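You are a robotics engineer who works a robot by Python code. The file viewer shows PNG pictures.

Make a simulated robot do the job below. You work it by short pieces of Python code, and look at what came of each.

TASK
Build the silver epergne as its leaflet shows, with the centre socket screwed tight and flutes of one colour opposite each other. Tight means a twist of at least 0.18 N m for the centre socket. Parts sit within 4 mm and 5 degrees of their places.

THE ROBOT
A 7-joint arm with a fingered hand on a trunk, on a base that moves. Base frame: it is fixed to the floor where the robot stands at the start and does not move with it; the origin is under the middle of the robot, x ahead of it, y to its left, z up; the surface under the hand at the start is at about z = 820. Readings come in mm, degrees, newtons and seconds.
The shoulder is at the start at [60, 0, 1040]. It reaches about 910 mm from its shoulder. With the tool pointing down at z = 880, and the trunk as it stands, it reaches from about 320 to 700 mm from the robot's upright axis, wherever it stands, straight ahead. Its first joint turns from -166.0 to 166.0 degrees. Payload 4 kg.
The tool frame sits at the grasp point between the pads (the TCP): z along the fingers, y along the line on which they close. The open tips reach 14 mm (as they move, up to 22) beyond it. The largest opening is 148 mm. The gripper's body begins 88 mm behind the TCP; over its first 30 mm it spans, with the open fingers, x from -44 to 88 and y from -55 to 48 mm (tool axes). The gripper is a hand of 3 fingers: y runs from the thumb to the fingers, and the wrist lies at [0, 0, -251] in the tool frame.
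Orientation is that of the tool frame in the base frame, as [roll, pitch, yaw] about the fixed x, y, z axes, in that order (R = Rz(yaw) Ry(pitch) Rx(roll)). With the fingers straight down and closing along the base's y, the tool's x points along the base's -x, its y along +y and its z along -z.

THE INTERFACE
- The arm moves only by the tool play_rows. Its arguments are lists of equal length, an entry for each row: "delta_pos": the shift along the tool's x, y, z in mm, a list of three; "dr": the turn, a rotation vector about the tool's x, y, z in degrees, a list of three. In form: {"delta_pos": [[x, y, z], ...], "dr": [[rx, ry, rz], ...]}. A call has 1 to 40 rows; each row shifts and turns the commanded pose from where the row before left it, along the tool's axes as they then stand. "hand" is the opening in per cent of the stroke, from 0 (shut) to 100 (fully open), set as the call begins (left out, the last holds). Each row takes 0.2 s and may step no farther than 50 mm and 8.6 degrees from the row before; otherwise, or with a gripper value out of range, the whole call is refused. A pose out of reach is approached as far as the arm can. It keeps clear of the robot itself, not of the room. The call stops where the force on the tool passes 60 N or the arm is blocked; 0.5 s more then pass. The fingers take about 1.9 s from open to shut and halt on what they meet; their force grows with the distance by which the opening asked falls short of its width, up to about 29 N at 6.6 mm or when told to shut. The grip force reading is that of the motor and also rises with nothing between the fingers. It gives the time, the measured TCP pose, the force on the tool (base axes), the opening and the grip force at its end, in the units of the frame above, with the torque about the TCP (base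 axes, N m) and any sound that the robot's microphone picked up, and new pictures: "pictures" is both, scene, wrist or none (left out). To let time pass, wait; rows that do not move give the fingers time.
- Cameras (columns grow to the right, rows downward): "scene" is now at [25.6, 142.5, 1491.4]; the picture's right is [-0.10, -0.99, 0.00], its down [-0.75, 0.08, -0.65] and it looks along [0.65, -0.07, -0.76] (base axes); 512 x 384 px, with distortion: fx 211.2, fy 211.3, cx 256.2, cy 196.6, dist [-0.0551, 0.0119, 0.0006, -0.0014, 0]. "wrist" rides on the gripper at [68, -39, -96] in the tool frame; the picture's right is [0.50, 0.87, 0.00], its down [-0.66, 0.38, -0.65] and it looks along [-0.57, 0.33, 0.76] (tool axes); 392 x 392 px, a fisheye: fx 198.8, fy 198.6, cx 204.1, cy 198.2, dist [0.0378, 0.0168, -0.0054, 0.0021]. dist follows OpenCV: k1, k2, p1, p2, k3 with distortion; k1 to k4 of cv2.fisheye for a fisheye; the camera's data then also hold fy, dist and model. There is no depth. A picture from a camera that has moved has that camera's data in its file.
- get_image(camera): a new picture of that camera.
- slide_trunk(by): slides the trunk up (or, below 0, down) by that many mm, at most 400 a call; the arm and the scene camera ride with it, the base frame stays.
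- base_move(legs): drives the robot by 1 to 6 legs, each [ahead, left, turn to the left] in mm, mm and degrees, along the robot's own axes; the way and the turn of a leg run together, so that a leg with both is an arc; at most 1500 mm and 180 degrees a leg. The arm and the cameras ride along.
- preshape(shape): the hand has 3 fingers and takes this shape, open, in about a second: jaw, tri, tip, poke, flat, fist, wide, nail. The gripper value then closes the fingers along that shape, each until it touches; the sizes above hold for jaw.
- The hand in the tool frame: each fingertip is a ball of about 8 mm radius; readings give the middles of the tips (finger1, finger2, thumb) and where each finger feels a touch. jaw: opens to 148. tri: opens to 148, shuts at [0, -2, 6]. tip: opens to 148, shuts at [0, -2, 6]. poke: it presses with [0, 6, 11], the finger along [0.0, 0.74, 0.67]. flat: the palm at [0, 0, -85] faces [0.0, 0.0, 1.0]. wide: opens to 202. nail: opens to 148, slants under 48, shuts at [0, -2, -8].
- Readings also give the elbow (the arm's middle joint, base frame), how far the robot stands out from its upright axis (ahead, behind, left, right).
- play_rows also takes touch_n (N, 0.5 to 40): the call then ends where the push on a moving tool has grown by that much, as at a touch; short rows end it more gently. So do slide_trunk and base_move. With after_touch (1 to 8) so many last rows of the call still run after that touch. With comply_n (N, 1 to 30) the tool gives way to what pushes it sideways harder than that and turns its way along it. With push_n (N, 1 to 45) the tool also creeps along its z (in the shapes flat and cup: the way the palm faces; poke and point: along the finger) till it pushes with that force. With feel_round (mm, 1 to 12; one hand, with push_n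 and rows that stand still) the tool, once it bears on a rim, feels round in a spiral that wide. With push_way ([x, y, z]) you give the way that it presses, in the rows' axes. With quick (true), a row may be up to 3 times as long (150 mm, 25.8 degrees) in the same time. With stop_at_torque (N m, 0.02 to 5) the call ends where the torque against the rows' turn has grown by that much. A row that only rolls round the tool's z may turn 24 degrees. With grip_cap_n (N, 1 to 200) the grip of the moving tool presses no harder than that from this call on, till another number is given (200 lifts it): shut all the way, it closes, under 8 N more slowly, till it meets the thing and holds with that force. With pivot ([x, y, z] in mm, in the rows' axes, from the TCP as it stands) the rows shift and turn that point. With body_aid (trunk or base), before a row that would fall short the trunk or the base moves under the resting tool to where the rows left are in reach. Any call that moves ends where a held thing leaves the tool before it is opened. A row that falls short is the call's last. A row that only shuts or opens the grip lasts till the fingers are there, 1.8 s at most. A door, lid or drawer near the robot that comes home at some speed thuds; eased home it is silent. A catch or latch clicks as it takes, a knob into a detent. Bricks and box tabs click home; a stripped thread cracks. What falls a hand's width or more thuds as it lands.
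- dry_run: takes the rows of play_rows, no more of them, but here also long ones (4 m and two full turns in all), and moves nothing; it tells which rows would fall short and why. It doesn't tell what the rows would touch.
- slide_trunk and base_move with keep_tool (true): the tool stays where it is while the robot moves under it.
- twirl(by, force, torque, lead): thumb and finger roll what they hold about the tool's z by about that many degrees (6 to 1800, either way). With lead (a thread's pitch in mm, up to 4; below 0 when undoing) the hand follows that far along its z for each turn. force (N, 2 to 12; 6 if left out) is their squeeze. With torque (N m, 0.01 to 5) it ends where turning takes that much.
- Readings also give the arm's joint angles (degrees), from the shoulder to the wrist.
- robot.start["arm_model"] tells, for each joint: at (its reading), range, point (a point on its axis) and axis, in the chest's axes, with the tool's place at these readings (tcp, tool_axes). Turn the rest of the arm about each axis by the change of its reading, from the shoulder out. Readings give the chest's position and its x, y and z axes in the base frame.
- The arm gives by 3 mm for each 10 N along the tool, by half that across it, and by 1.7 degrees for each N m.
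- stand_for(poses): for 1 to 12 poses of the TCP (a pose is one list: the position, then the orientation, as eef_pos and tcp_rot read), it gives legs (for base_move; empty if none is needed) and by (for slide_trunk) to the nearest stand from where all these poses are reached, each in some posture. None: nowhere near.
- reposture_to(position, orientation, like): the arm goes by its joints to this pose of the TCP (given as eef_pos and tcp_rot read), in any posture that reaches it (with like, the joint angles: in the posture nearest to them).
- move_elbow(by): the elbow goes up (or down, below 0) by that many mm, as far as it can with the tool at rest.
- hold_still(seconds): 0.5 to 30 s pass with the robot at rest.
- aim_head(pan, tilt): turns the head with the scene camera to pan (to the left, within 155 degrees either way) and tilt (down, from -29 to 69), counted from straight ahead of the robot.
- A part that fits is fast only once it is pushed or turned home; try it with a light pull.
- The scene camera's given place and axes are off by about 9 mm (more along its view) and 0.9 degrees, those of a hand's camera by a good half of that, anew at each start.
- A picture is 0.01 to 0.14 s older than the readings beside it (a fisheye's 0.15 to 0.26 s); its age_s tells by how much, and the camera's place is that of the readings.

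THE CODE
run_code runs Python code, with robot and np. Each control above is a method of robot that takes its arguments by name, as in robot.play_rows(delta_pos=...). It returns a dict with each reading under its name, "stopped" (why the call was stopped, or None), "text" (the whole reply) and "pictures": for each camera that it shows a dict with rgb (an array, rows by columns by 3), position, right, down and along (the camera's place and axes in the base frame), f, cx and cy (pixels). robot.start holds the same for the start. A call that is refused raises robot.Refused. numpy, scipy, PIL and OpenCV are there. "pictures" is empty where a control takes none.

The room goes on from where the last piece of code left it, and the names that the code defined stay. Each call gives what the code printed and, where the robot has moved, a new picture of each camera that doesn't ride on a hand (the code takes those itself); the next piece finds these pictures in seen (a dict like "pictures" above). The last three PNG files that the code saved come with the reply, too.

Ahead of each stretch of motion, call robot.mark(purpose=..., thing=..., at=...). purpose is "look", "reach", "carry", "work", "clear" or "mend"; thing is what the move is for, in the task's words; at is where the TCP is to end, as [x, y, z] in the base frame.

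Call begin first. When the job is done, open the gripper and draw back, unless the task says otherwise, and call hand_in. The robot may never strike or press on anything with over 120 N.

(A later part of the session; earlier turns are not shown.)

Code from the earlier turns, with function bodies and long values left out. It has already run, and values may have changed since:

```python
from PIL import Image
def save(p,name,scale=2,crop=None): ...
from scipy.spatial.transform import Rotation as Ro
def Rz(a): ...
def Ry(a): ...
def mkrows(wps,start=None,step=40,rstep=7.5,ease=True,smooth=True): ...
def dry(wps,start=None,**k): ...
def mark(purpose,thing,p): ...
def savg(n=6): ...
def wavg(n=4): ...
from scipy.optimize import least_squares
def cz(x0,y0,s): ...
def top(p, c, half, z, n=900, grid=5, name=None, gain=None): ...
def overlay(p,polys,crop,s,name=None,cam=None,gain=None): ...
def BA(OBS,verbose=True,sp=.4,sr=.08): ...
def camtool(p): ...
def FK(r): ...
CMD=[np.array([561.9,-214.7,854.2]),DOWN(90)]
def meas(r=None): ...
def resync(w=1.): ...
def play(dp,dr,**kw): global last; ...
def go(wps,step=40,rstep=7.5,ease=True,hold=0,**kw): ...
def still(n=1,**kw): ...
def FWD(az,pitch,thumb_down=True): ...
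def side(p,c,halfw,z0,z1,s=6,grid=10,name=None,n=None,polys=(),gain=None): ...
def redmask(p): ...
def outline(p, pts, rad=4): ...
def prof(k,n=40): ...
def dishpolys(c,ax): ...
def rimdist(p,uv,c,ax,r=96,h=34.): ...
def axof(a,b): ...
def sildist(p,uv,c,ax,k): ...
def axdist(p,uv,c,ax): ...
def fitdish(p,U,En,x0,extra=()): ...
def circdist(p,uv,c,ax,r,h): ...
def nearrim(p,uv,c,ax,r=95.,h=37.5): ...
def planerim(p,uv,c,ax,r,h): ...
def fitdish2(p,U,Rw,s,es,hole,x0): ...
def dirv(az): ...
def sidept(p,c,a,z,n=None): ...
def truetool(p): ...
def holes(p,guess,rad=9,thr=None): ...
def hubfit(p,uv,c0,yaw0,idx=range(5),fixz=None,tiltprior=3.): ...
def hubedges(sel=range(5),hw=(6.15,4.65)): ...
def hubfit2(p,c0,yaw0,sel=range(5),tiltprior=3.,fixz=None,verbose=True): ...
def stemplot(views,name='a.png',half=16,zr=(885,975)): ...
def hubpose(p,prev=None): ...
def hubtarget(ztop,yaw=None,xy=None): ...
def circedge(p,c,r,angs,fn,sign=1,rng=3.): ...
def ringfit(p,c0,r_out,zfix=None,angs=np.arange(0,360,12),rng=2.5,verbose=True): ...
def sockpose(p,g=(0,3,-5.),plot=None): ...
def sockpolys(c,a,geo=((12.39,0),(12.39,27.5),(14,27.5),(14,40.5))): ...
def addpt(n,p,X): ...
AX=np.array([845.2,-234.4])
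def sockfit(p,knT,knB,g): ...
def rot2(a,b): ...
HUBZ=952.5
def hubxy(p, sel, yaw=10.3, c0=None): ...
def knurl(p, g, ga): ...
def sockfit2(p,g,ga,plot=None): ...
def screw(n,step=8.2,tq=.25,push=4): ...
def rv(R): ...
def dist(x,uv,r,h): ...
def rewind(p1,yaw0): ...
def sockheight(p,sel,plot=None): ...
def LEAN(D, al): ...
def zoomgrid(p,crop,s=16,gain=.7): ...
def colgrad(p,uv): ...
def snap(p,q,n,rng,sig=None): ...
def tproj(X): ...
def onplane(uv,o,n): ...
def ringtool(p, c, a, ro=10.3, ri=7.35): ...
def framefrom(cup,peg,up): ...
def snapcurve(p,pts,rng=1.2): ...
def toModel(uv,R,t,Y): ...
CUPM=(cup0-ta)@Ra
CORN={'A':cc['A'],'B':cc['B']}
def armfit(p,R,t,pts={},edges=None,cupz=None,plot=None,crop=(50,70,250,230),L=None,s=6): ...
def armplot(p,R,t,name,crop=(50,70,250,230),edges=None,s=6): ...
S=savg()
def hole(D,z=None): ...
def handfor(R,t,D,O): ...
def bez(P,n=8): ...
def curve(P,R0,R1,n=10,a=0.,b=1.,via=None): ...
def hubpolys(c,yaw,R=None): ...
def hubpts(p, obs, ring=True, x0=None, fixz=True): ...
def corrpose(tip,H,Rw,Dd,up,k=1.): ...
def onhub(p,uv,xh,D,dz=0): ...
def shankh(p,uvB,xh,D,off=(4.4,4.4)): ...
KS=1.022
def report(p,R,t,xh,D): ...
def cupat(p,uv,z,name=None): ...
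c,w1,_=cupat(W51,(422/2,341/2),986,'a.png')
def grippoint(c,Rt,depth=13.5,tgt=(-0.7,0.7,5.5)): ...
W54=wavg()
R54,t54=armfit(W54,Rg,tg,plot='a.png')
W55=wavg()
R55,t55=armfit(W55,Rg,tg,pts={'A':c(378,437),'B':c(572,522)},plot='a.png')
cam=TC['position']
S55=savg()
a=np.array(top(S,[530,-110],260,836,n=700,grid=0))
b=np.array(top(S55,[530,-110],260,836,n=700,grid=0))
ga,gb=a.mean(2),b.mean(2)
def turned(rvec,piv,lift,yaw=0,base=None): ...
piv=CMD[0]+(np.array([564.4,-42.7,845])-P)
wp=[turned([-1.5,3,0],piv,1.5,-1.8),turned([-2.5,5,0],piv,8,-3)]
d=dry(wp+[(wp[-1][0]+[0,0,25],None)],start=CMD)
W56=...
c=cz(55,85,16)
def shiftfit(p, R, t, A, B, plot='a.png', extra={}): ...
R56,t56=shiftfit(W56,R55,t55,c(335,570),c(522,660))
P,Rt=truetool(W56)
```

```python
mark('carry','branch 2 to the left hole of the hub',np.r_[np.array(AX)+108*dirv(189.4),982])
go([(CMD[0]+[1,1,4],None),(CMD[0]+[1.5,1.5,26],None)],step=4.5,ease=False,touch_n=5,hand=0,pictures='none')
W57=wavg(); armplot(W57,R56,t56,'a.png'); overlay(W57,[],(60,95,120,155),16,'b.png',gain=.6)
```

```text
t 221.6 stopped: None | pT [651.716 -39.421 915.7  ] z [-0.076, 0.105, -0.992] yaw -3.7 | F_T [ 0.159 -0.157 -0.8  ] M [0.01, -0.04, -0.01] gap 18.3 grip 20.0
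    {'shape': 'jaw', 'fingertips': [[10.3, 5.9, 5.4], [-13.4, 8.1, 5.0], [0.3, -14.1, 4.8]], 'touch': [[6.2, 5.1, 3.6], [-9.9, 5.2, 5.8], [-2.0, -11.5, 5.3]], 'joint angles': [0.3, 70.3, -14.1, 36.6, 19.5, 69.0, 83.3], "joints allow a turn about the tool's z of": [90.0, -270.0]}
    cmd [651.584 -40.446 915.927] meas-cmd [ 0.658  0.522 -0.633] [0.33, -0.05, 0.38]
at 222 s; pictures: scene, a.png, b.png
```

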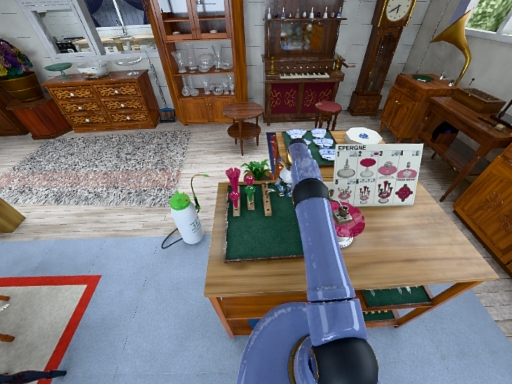

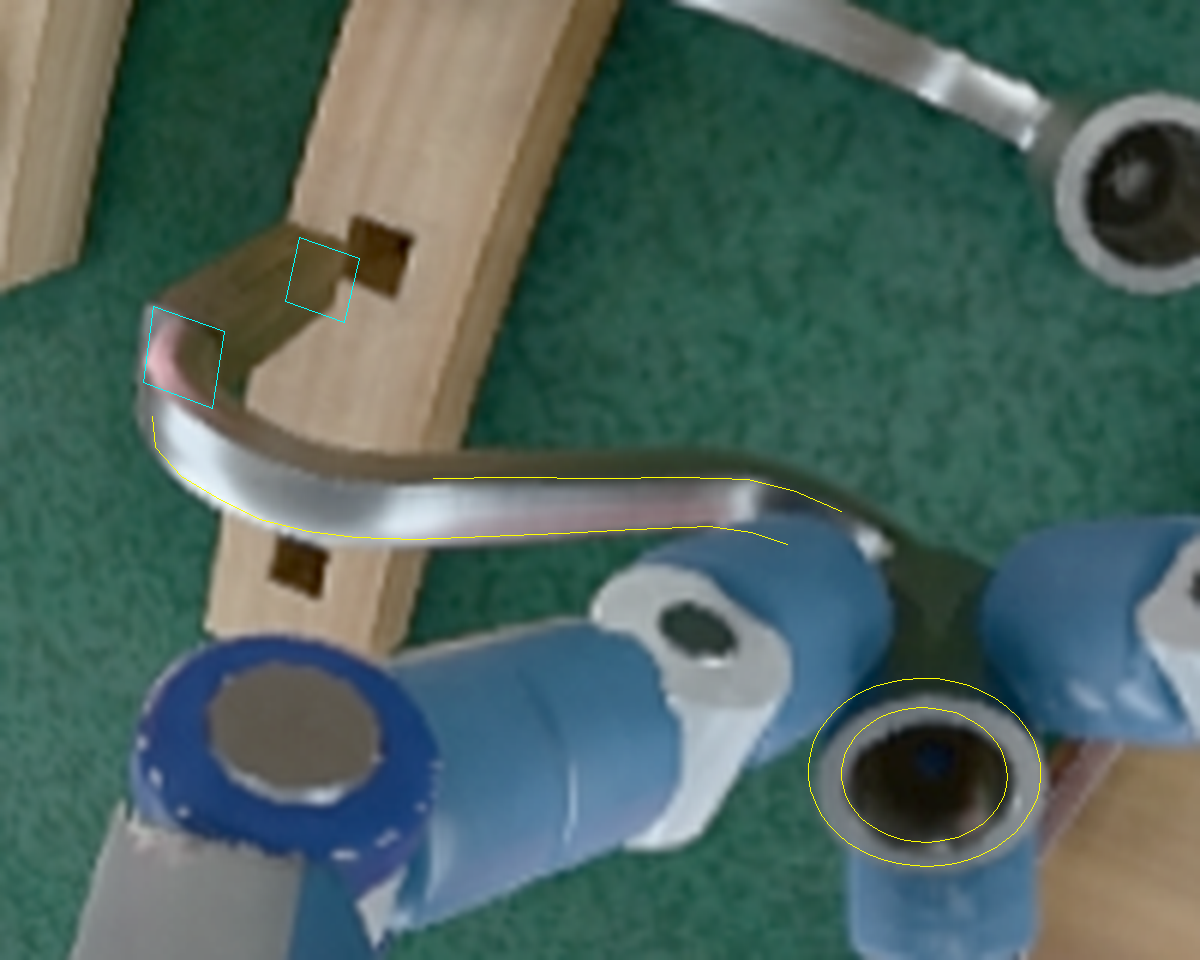

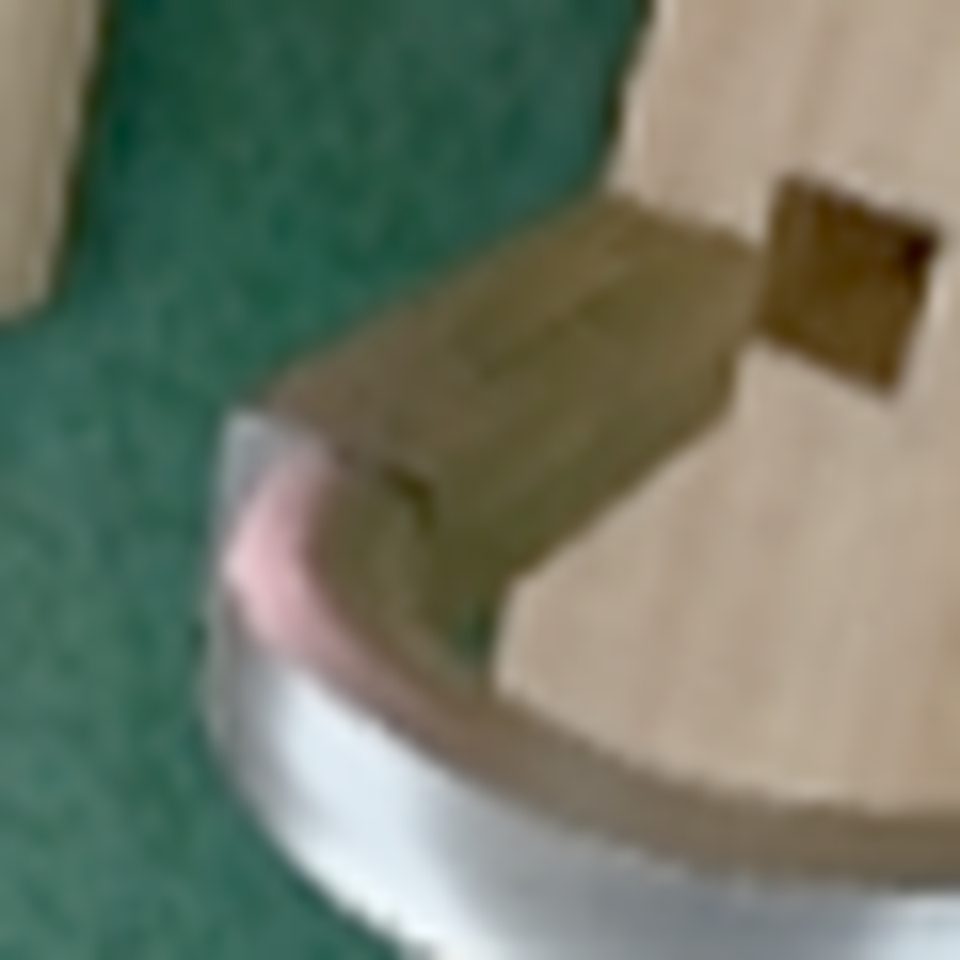

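```python
c=cz(60,95,16)
R57,t57=shiftfit(W57,R56,t56,c(232,408),c(432,488),extra={'a':c(608,192),'b':c(768,250),'d':c(730,405)})
print(R57, Ro.from_matrix(R57@R54.T).as_rotvec(degrees=True))
def tiptool(R,t): return cam+KS*(t+R@[0,0,-17]-cam)
def handtip(R,t,D,tip):
    Rt=Rz(D)@R.T; return tip-Rt@tiptool(R,t),Rt
HYAW=9.3; AX=np.array([845.6,-234.7])
D=189.3
pE,RE=handtip(R57,t57,D,hole(D,HUBZ+9)+np.r_[dirv(D),0]*1.5); print(pE,RE)
via=Rz(95)@CMD[1]
wp=curve([CMD[0],CMD[0]+[5,-10,100],pE+[-60,90,35],pE+[-25,-4,8]],CMD[1],RE,14,0.03,1.,via=via)+[(pE,RE)]
for p,R in wp:
    tip=p+R@tiptool(R57,t57); print(np.round(p),np.round(tip),round(np.linalg.norm(tip[:2]-AX)),round(np.linalg.norm(tip[:2]-w1[:2])))
d=dry(wp,start=CMD)
```

```text
cup [-1.067 -0.553 -9.872] peg [ -7.289 -84.119  29.675] pts res [[0.1, -0.2], [-0.1, -0.2], [-0.1, -0.0], [0.3, 0.3], [0.1, 1.2]] rms 0.69
[[ 0.057  0.998  0.038]
 [ 0.998 -0.056 -0.022]
 [-0.019  0.039 -0.999]] [-2.795  5.079 -2.844]
[ 737.853 -255.129 1009.655] [[ 0.105 -0.994  0.025]
 [-0.994 -0.106 -0.035]
 [ 0.038 -0.022 -0.999]]
[653. -44. 936.] [565. -55. 893.] 333 273
[655. -51. 954.] [572. -83. 911.] 313 260
[657. -60. 971.] [ 584. -111.  928.] 289 244
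[660. -72. 985.] [ 602. -139.  942.] 262 226
[663. -86. 997.] [ 623. -165.  954.] 234 208
[ 667. -101. 1006.] [ 647. -188.  963.] 204 190
[ 671. -118. 1014.] [ 673. -207.  971.] 175 174
[ 676. -137. 1020.] [ 699. -222.  976.] 148 159
[ 681. -156. 1025.] [ 724. -233.  979.] 122 147
[ 686. -176. 1027.] [ 746. -240.  981.] 99 138
[ 692. -197. 1027.] [ 766. -243.  980.] 80 130
[ 699. -218. 1026.] [ 781. -244.  978.] 65 125
[ 706. -239. 1023.] [ 792. -244.  974.] 55 121
[ 713. -259. 1018.] [ 797. -242.  970.] 49 118
[ 738. -255. 1010.] [ 822. -238.  962.] 24 110
28 rows: every row is in reach
fingertips at the last pose, as now bent (base frame): [[780.0, -26.0, 1004.0], [768.0, -4.0, 1003.0], [795.0, -8.0, 1004.0]]
at 222 s; pictures: scene, a.png
```

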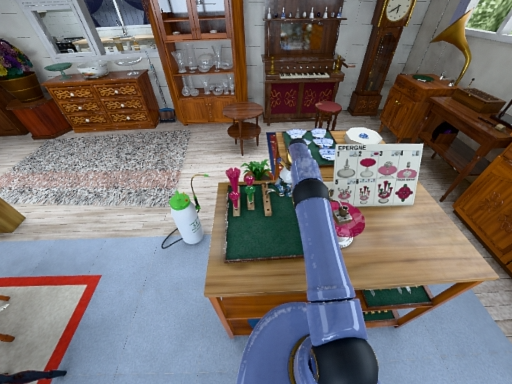

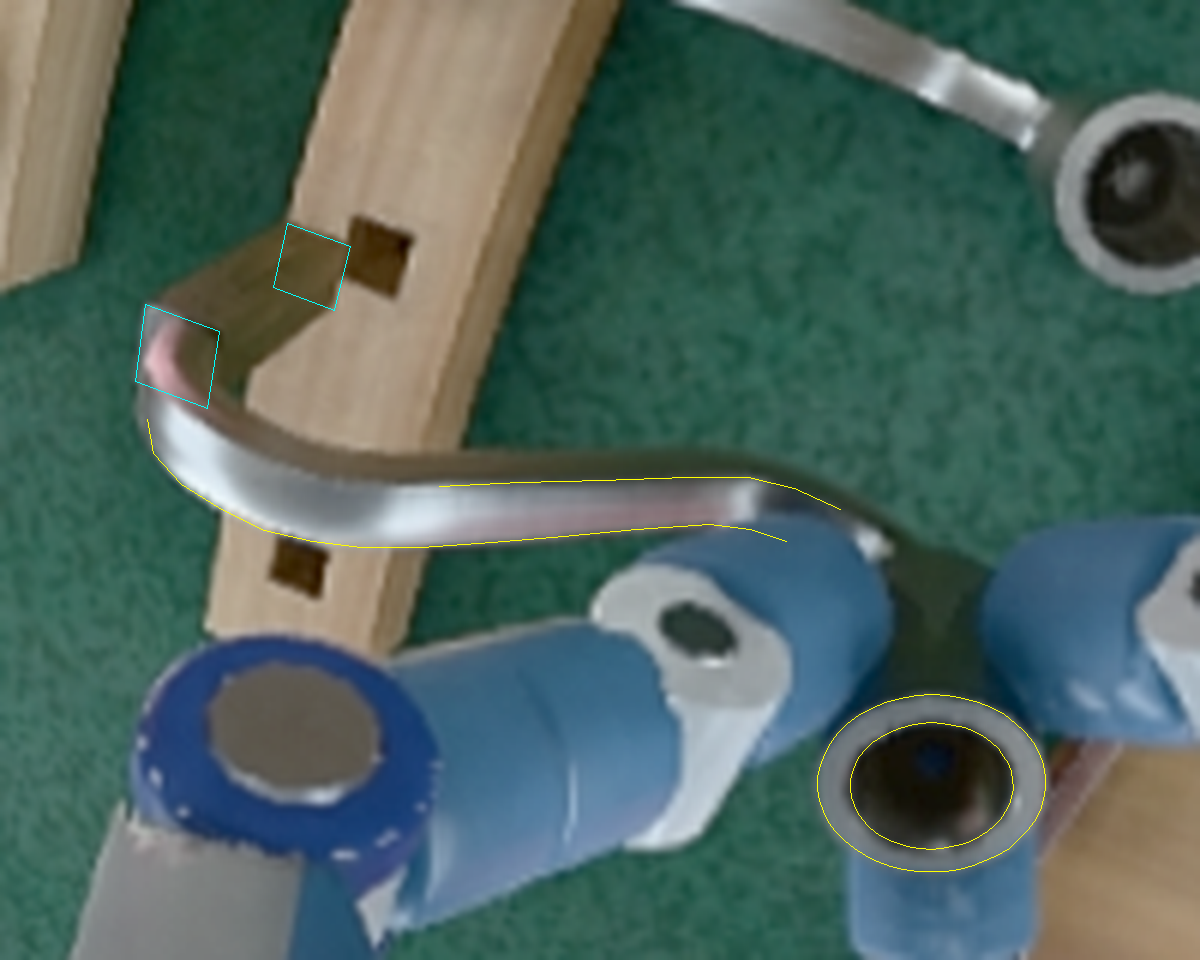

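```python
go(wp,step=20,rstep=7,hold=2,pictures='none')
W58=wavg(); armplot(W58,R57,t57,'a.png'); overlay(W58,hubpolys(AX,HYAW),(30,45,140,155),10,'c.png',gain=.7); overlay(W58,[],(65,90,125,150),16,'b.png',gain=.6)
```

```text
t 228.5 stopped: None | pT [ 739.873 -254.804 1010.1  ] z [0.023, -0.031, -0.999] yaw -173.7 | F_T [ 0.602 -0.09   0.2  ] M [0.03, 0.05, 0.0] gap 17.1 grip 19.9
    {'mean force': [0.25, 0.14, -1.05], 'shape': 'jaw', 'fingertips': [[10.9, 7.1, 4.5], [-13.4, 8.1, 5.0], [0.3, -14.1, 4.8]], 'touch': [[7.5, 4.9, 5.0], [-10.5, 5.9, 6.7], [-1.3, -9.9, 4.8]], 'joint angles': [26.2, 29.7, 16.7, 96.1, -11.6, 57.2, -101.3], "joints allow a turn about the tool's z of": [330.0, -110.0]}
    cmd [ 737.853 -255.129 1009.655] meas-cmd [1.859 0.72  0.248] [0.28, 0.19, 0.27]
at 228 s; pictures: scene, a.png, c.png, b.png
```

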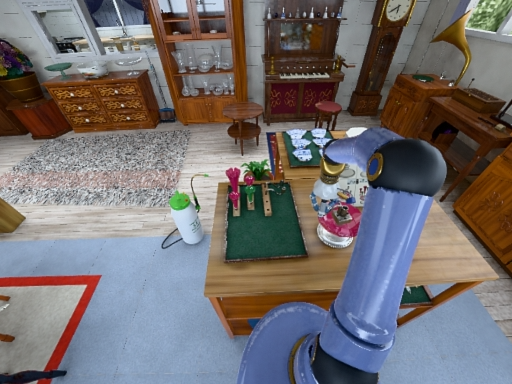

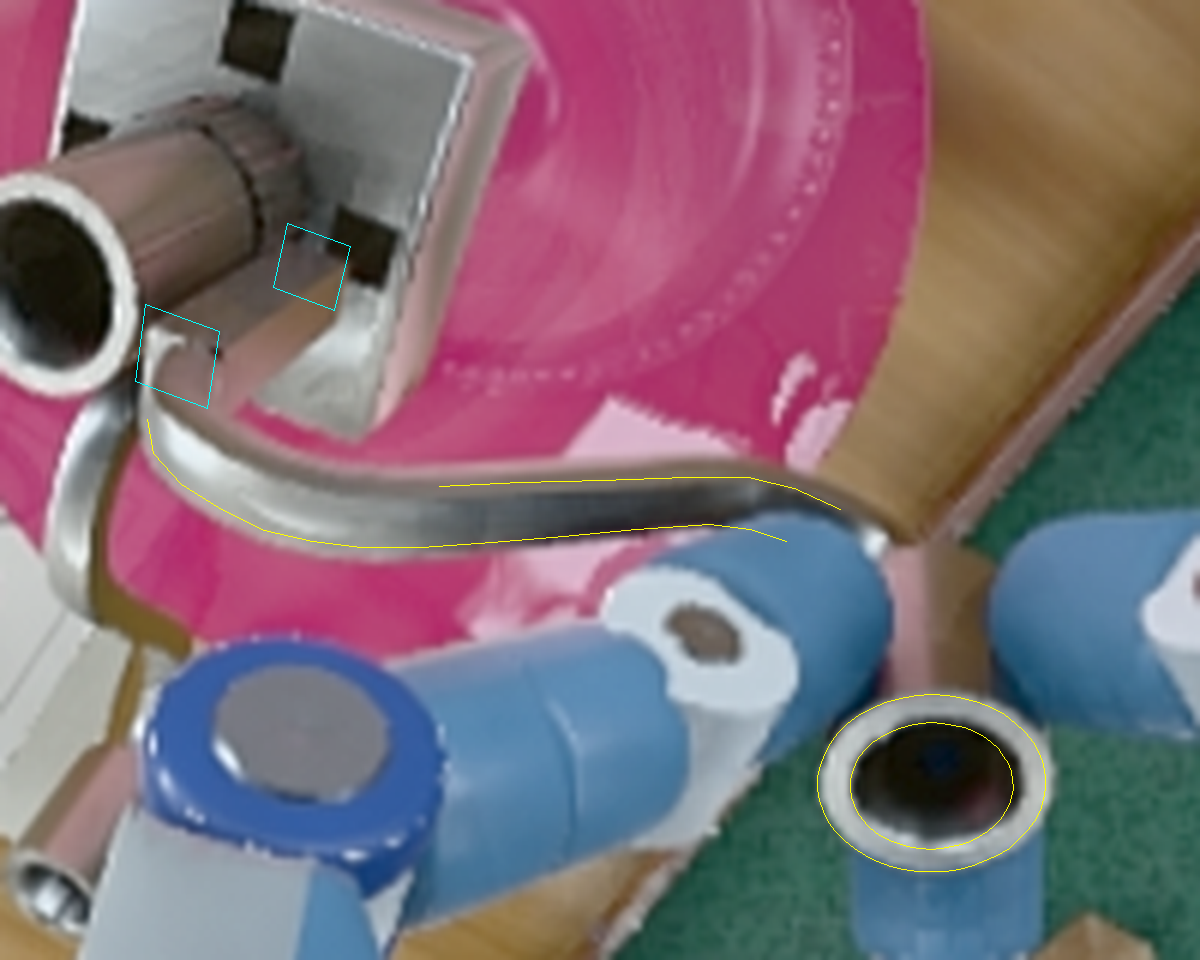

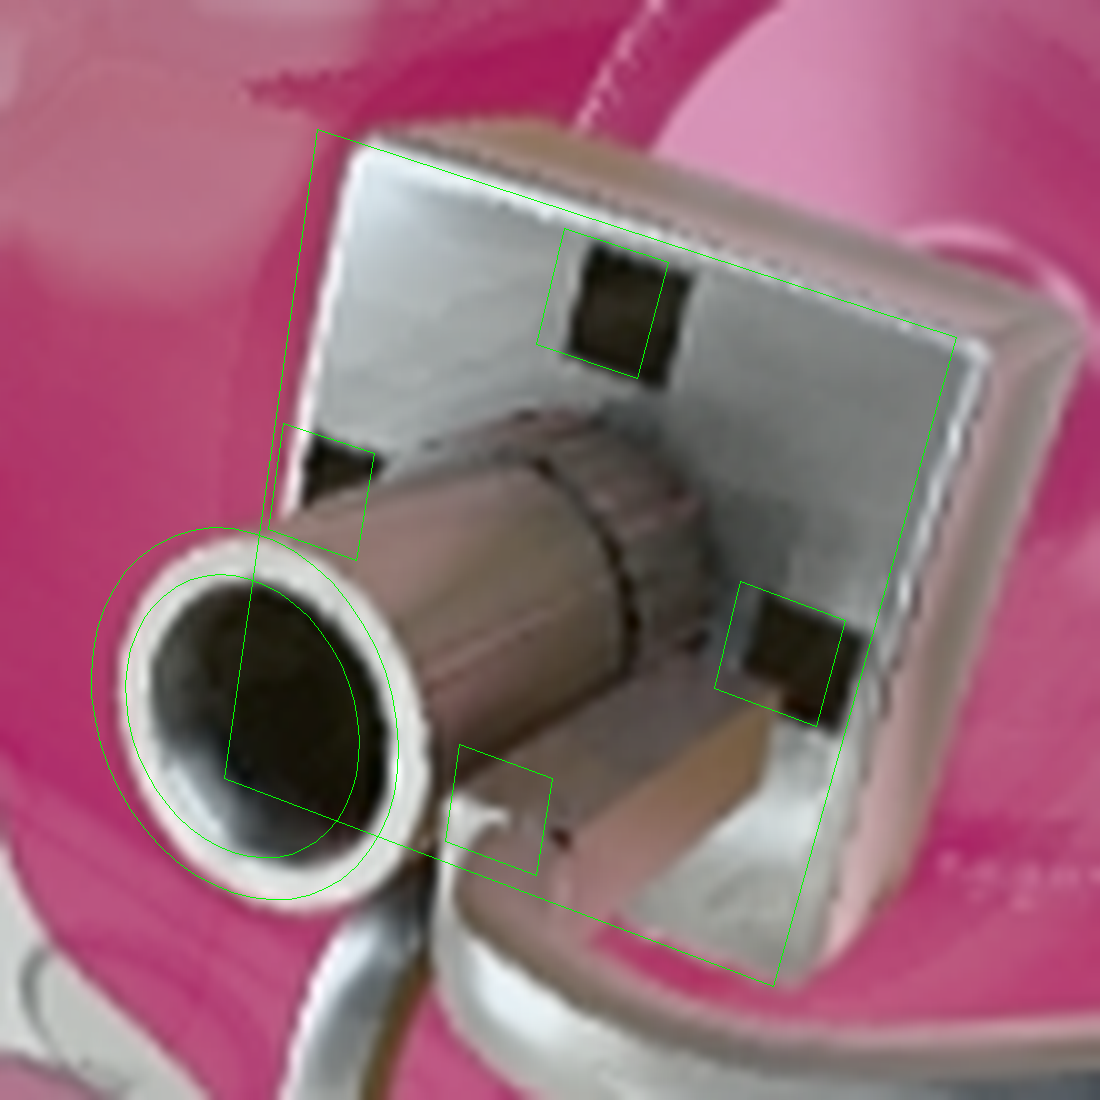

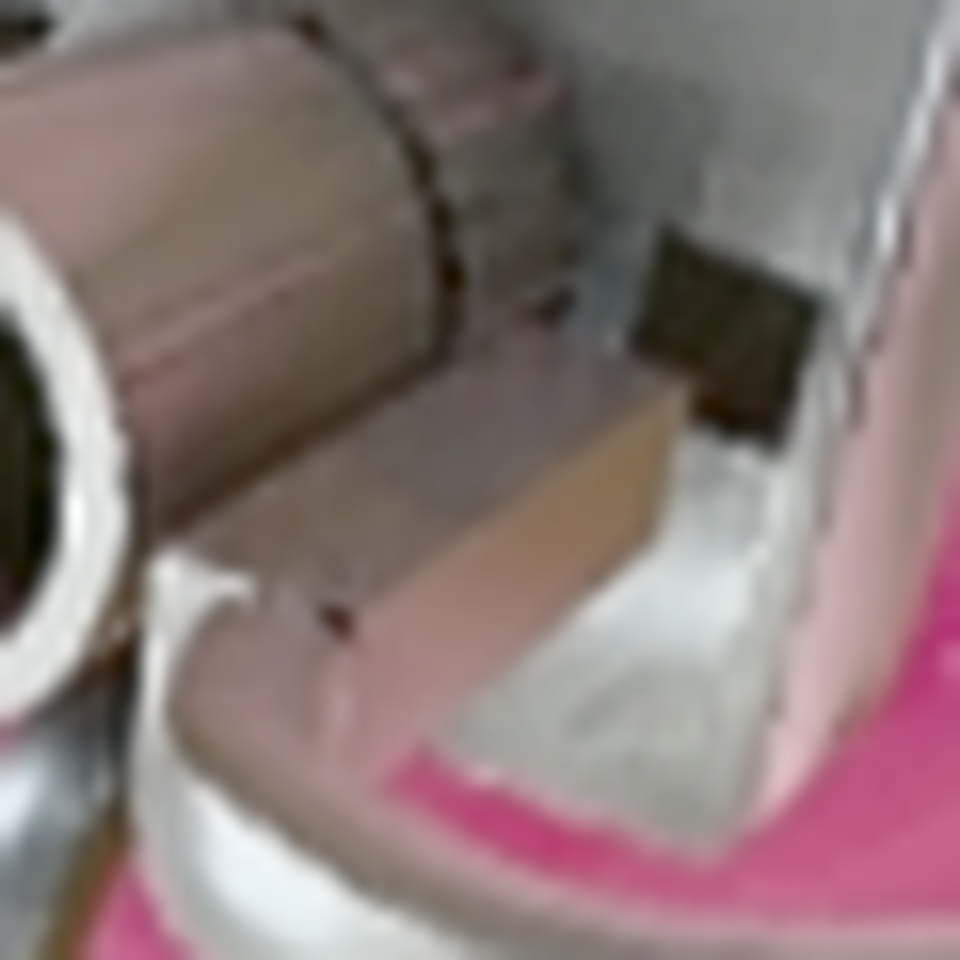

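```python
c=cz(65,90,16)
R58,t58=shiftfit(W58,R57,t57,c(155,540),c(352,622),extra={'b':c(692,382),'d':c(657,538)})
def hubD(p,D,pk):
    # picked corners named by hole (0 own, 1 the one at D+90, 2 opposite) and signs (out, side) in the branch's axes
    Rr=Rz(round((D-HYAW)/90)*90); ctr={0:[22,0,0],1:[0,22,0],2:[-22,0,0],3:[0,-22,0]}
    x=hubpts(p,[(Rr@(np.array(ctr[k])+[a*4.65,b*4.65,0]),uv) for (k,a,b),uv in pk.items()])
    xr=ringfit(p,[x[0],x[1],x[2]+40],12.5); return x,xr
c1=cz(30,45,10)
xh,xr=hubD(W58,D,{(0,-1,1):c(666,225),(0,1,1):c(828,292),(0,1,-1):c(783,455),(1,-1,1):c1(591,240),(1,1,1):c1(696,272),(1,1,-1):c1(666,389),(1,-1,-1):c1(562,355),(2,-1,1):c1(312,431)})
tip,H,Rw,Dd=report(W58,R58,t58,xh,D)
print(onhub(W58,[c(692,382),c(657,538)],xh,D,dz=(tip-H)[2]))
```

```text
cup [-0.302 -0.405 -9.983] peg [ -9.657 -83.512  29.913] pts res [[0.0, 0.1], [-0.1, -0.5], [0.0, 0.0], [-0.0, 0.8]] rms 0.69
hub [ 843.78 -234.55  951.22    9.11] [-0.   0.1  0.2 -0.2  0.1  0.1  0.  -0.1 -0.1  0.2 -0.2  0.   0.1 -0.1 -0.3 -0.1]
ring [843.95, -234.4, 991.5, 12.5] 0.05
tip - hole (out, side, up) [-2.27 -3.6   8.9 ]  turn (roll,pitch,yaw) [-0.697 -0.518  2.347]
[[ 1.919  1.191  8.9  ]
 [ 2.139 -7.063  8.9  ]]
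at 228 s; pictures: a.png
```

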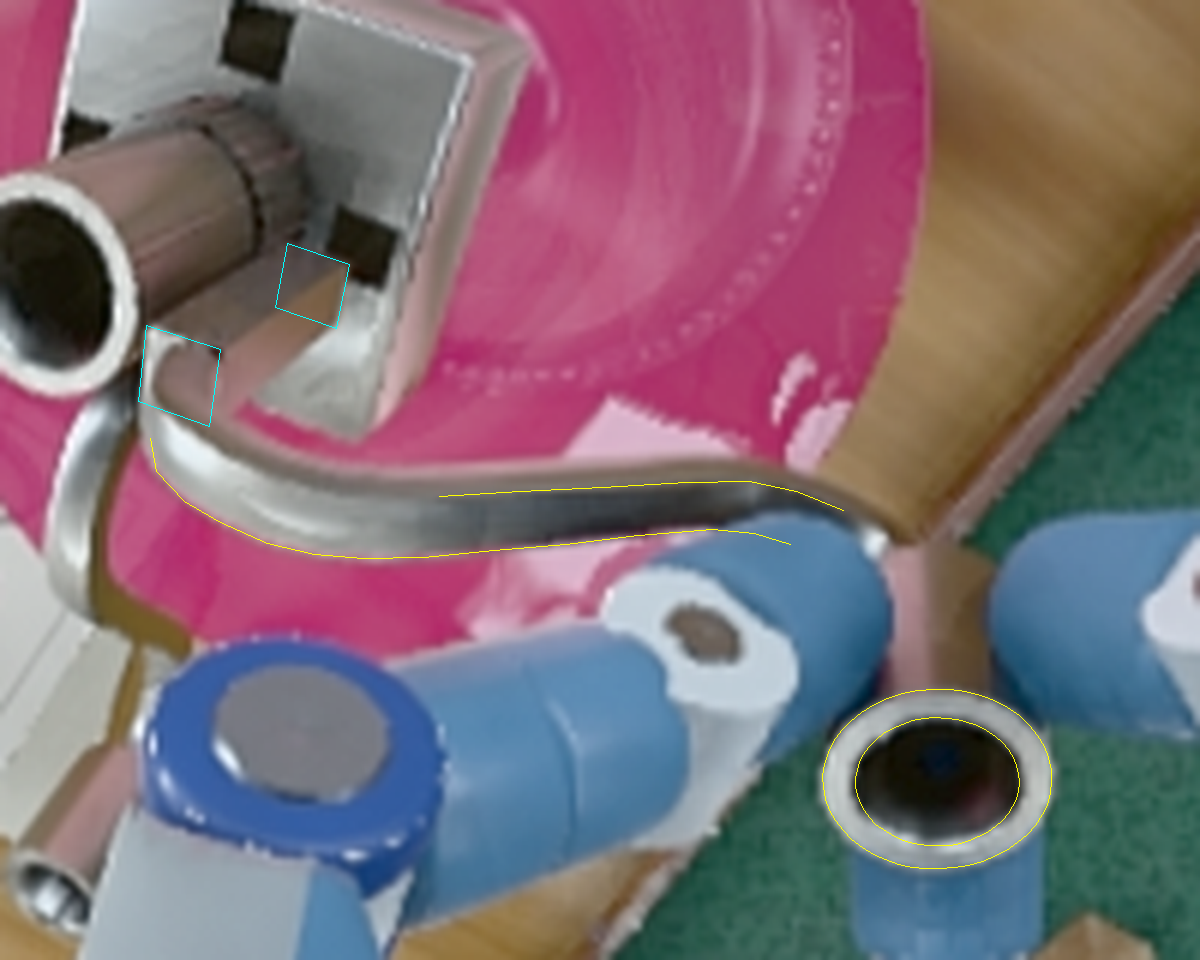

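```python
def corrpose(tip,H,Rw,Dd,up,pitch=-.7):
    dR=Rz(Dd)@Ry(pitch)@Rw.T
    return H+[0,0,up]+dR@(CMD[0]-tip), dR@CMD[1]
p1,R1=corrpose(tip,H,Rw,Dd,1.5); print(p1-CMD[0])
go([(p1,R1)],step=3,rstep=1.5,hold=3,pictures='none')
W59=wavg(); armplot(W59,R58,t58,'a.png'); overlay(W59,[],(30,45,140,155),10,'c.png',gain=.7); overlay(W59,[],(65,90,125,150),16,'b.png',gain=.6)
```

```text
[-2.387  0.247 -7.057]
t 230.4 stopped: None | pT [ 736.354 -253.661 1002.   ] z [0.017, -0.041, -0.999] yaw -176.2 | F_T [-0.502 -0.573 -1.3  ] M [-0.02, -0.0, -0.02] gap 17.5 grip 19.8
    {'mean force': [-0.08, 0.03, -0.96], 'shape': 'jaw', 'fingertips': [[10.9, 7.1, 4.5], [-13.4, 8.1, 5.0], [0.3, -14.1, 4.8]], 'touch': [[6.3, 4.6, 5.4], [-9.8, 6.5, 4.5], [-0.4, -11.3, 4.6]], 'joint angles': [25.4, 30.6, 16.1, 96.1, -11.4, 56.9, -98.7], "joints allow a turn about the tool's z of": [320.0, -110.0]}
    cmd [ 735.466 -254.882 1002.598] meas-cmd [ 0.914  0.935 -0.644] [0.48, 0.32, 0.14]
at 230 s; pictures: scene, a.png, c.png, b.png
```

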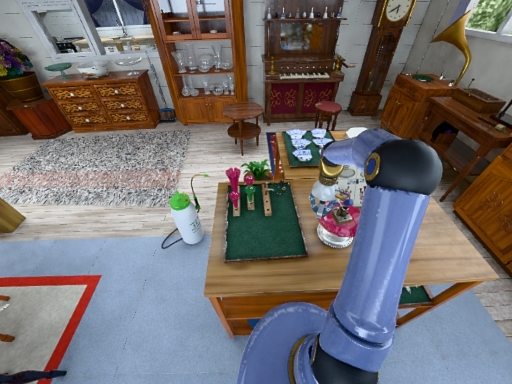

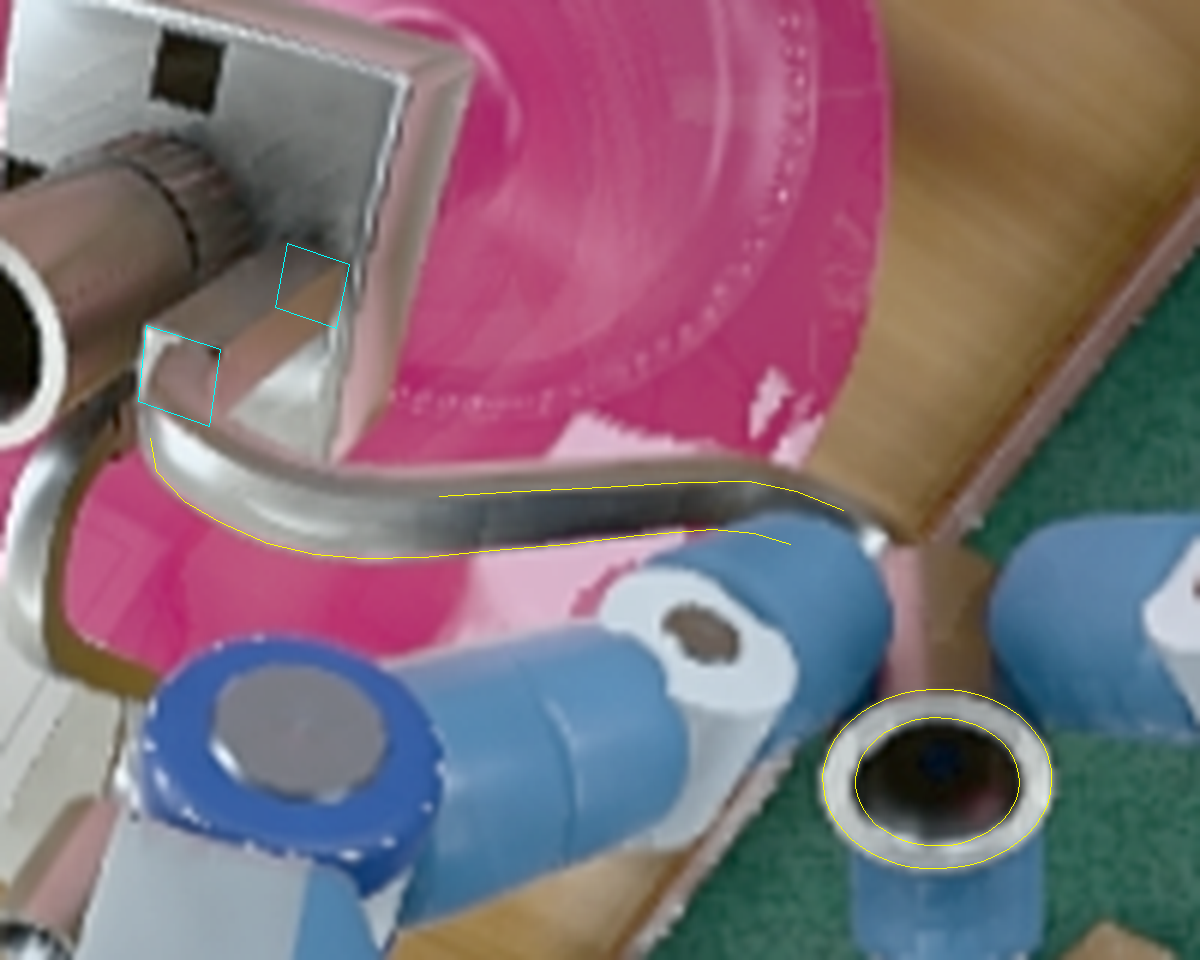

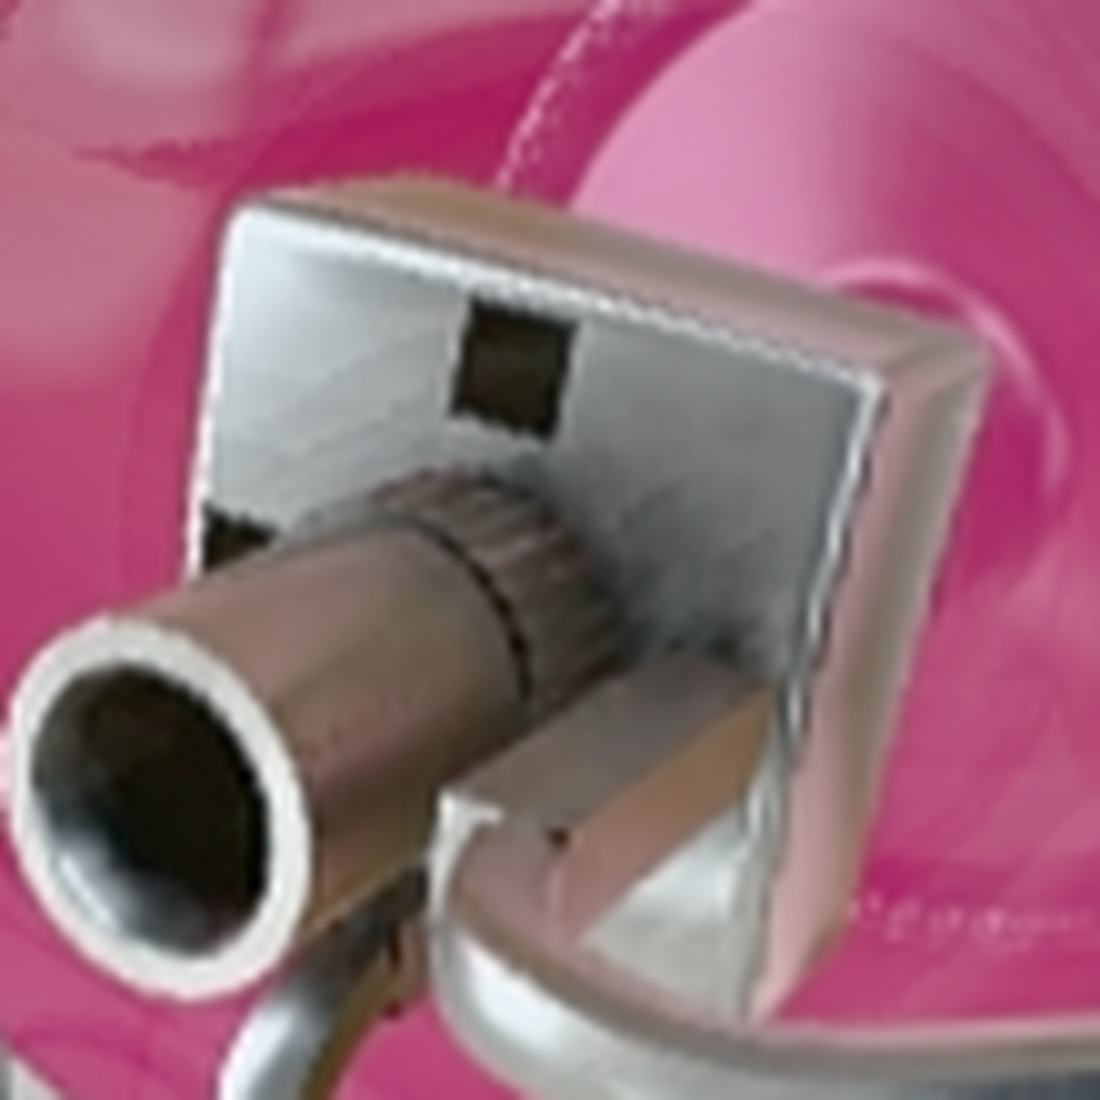

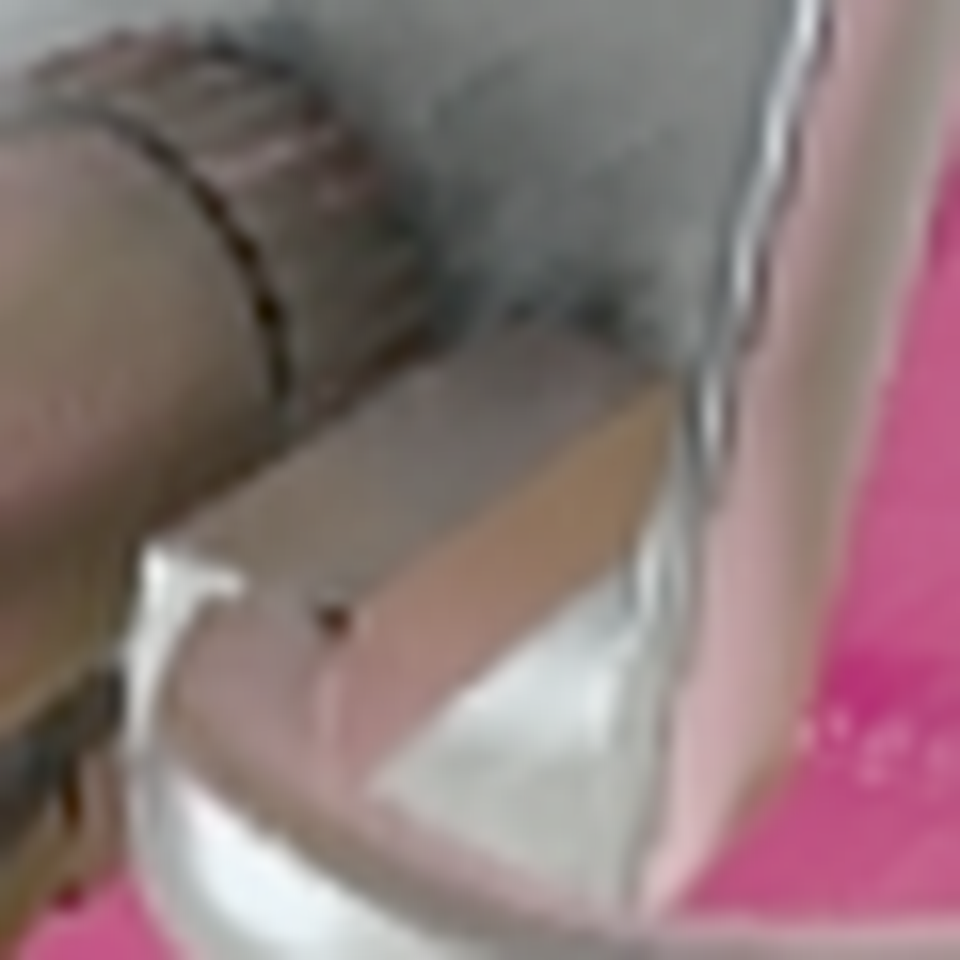

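```python
c=cz(65,90,16); c1=cz(30,45,10)
R59,t59=shiftfit(W59,R58,t58,c(148,541),c(347,622),extra={'b':c(682,380),'d':c(648,540)},plot=None)
xh,xr=hubD(W59,D,{(1,-1,1):c1(472,292),(1,1,1):c1(578,319),(1,1,-1):c1(554,441),(1,-1,-1):c1(449,411),(2,-1,1):c1(207,506)})
tip,H,Rw,Dd=report(W59,R59,t59,xh,D)
xh2=np.array([xr[0],xr[1],xr[2]-40,xh[3]]); report(W59,R59,t59,xh2,D)
print(onhub(W59,[c(682,380),c(648,540)],xh,D,dz=0),onhub(W59,[c(682,380),c(648,540)],xh2,D,dz=0))
overlay(W59,hubpolys(xh[:3],xh[3]),(65,90,125,150),16,'b.png',gain=.6);
```

```text
cup [-0.554 -0.27  -9.924] peg [ -9.423 -83.697  29.411] pts res [[-0.0, 0.0], [-0.2, -0.4], [0.1, -0.1], [-0.0, 0.4]] rms 0.63
hub [ 844.45 -234.98  952.37    9.49] [-0.1 -0.  -0.   0.1  0.1 -0.1  0.2  0.  -0.1 -0. ]
ring [844.5, -235.0, 992.9, 12.5] 0.09
tip - hole (out, side, up) [ 0.938 -0.05   1.648]  turn (roll,pitch,yaw) [-0.065 -0.39  -0.739]
tip - hole (out, side, up) [ 0.994 -0.074  1.122]  turn (roll,pitch,yaw) [-0.065 -0.39  -0.739]
[[ 4.696  3.675  0.   ]
 [ 4.597 -4.814  0.   ]] [[ 4.943  3.863  0.   ]
 [ 4.845 -4.595  0.   ]]
at 230 s; pictures: b.png
```

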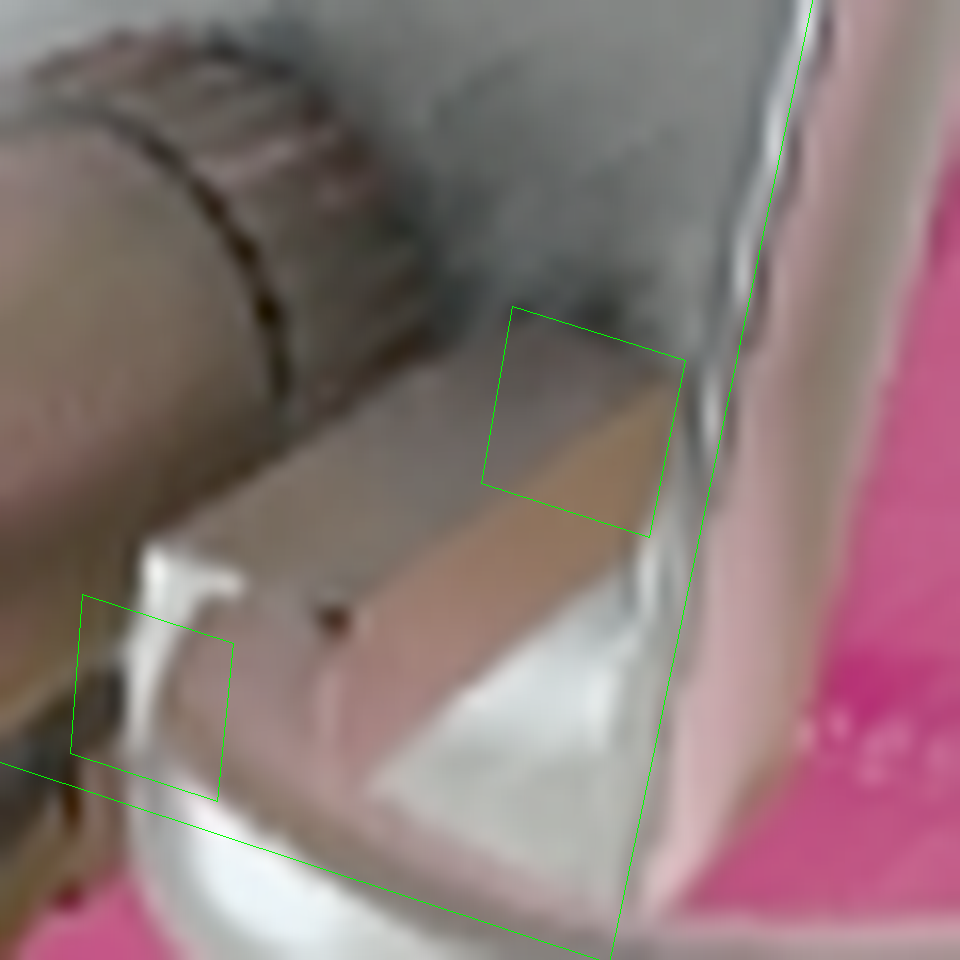

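```python
e=Rz(Dd)@np.array([-.9,0,0]); p0=CMD[0].copy()
dp,dr=mkrows([(p0+e,None)],start=CMD,step=1,ease=False)
dp+=[list(CMD[1].T@[0,0,-z]) for z in [.5,1,1,1.5,2,2.5,2.5,2.5,2.5,2.5,2,1.5,1.5,1]]; dr=[[0,0,0]]*len(dp)
play(dp,dr,touch_n=2.5,pictures='none'); print(CMD[0]-p0)
W60=wavg(); armplot(W60,R59,t59,'a.png'); overlay(W60,[],(65,90,125,150),16,'b.png',gain=.6)
```

```text
t 234.0 stopped: stopped in row 15: the force on the tool changed by as much as was asked; the commanded pose now lies on the row's line, as far along as the tool got | pT [ 737.907 -254.06   977.   ] z [0.018, -0.037, -0.999] yaw -176.2 | F_T [-0.851 -0.354  1.5  ] M [-0.04, 0.0, 0.0] gap 17.5 grip 19.9
    {'shape': 'jaw', 'fingertips': [[10.9, 7.1, 4.5], [-13.4, 8.1, 5.0], [0.3, -14.1, 4.8]], 'touch': [[6.3, 6.0, 5.2], [-10.1, 6.5, 4.8], [-1.1, -9.7, 4.9]], 'joint angles': [25.1, 32.7, 15.6, 97.3, -12.2, 53.6, -98.1], "joints allow a turn about the tool's z of": [320.0, -110.0], 'stopped in row 15': "the force on the tool changed by as much as was asked; the commanded pose now lies on the row's line, as far along as the tool got"}
    cmd [ 736.353 -254.734  978.098] meas-cmd [ 1.121  0.699 -0.388] [0.62, 0.27, 0.14]
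    resynced
[  2.009   0.848 -24.888]
at 234 s; pictures: scene, a.png, b.png
```

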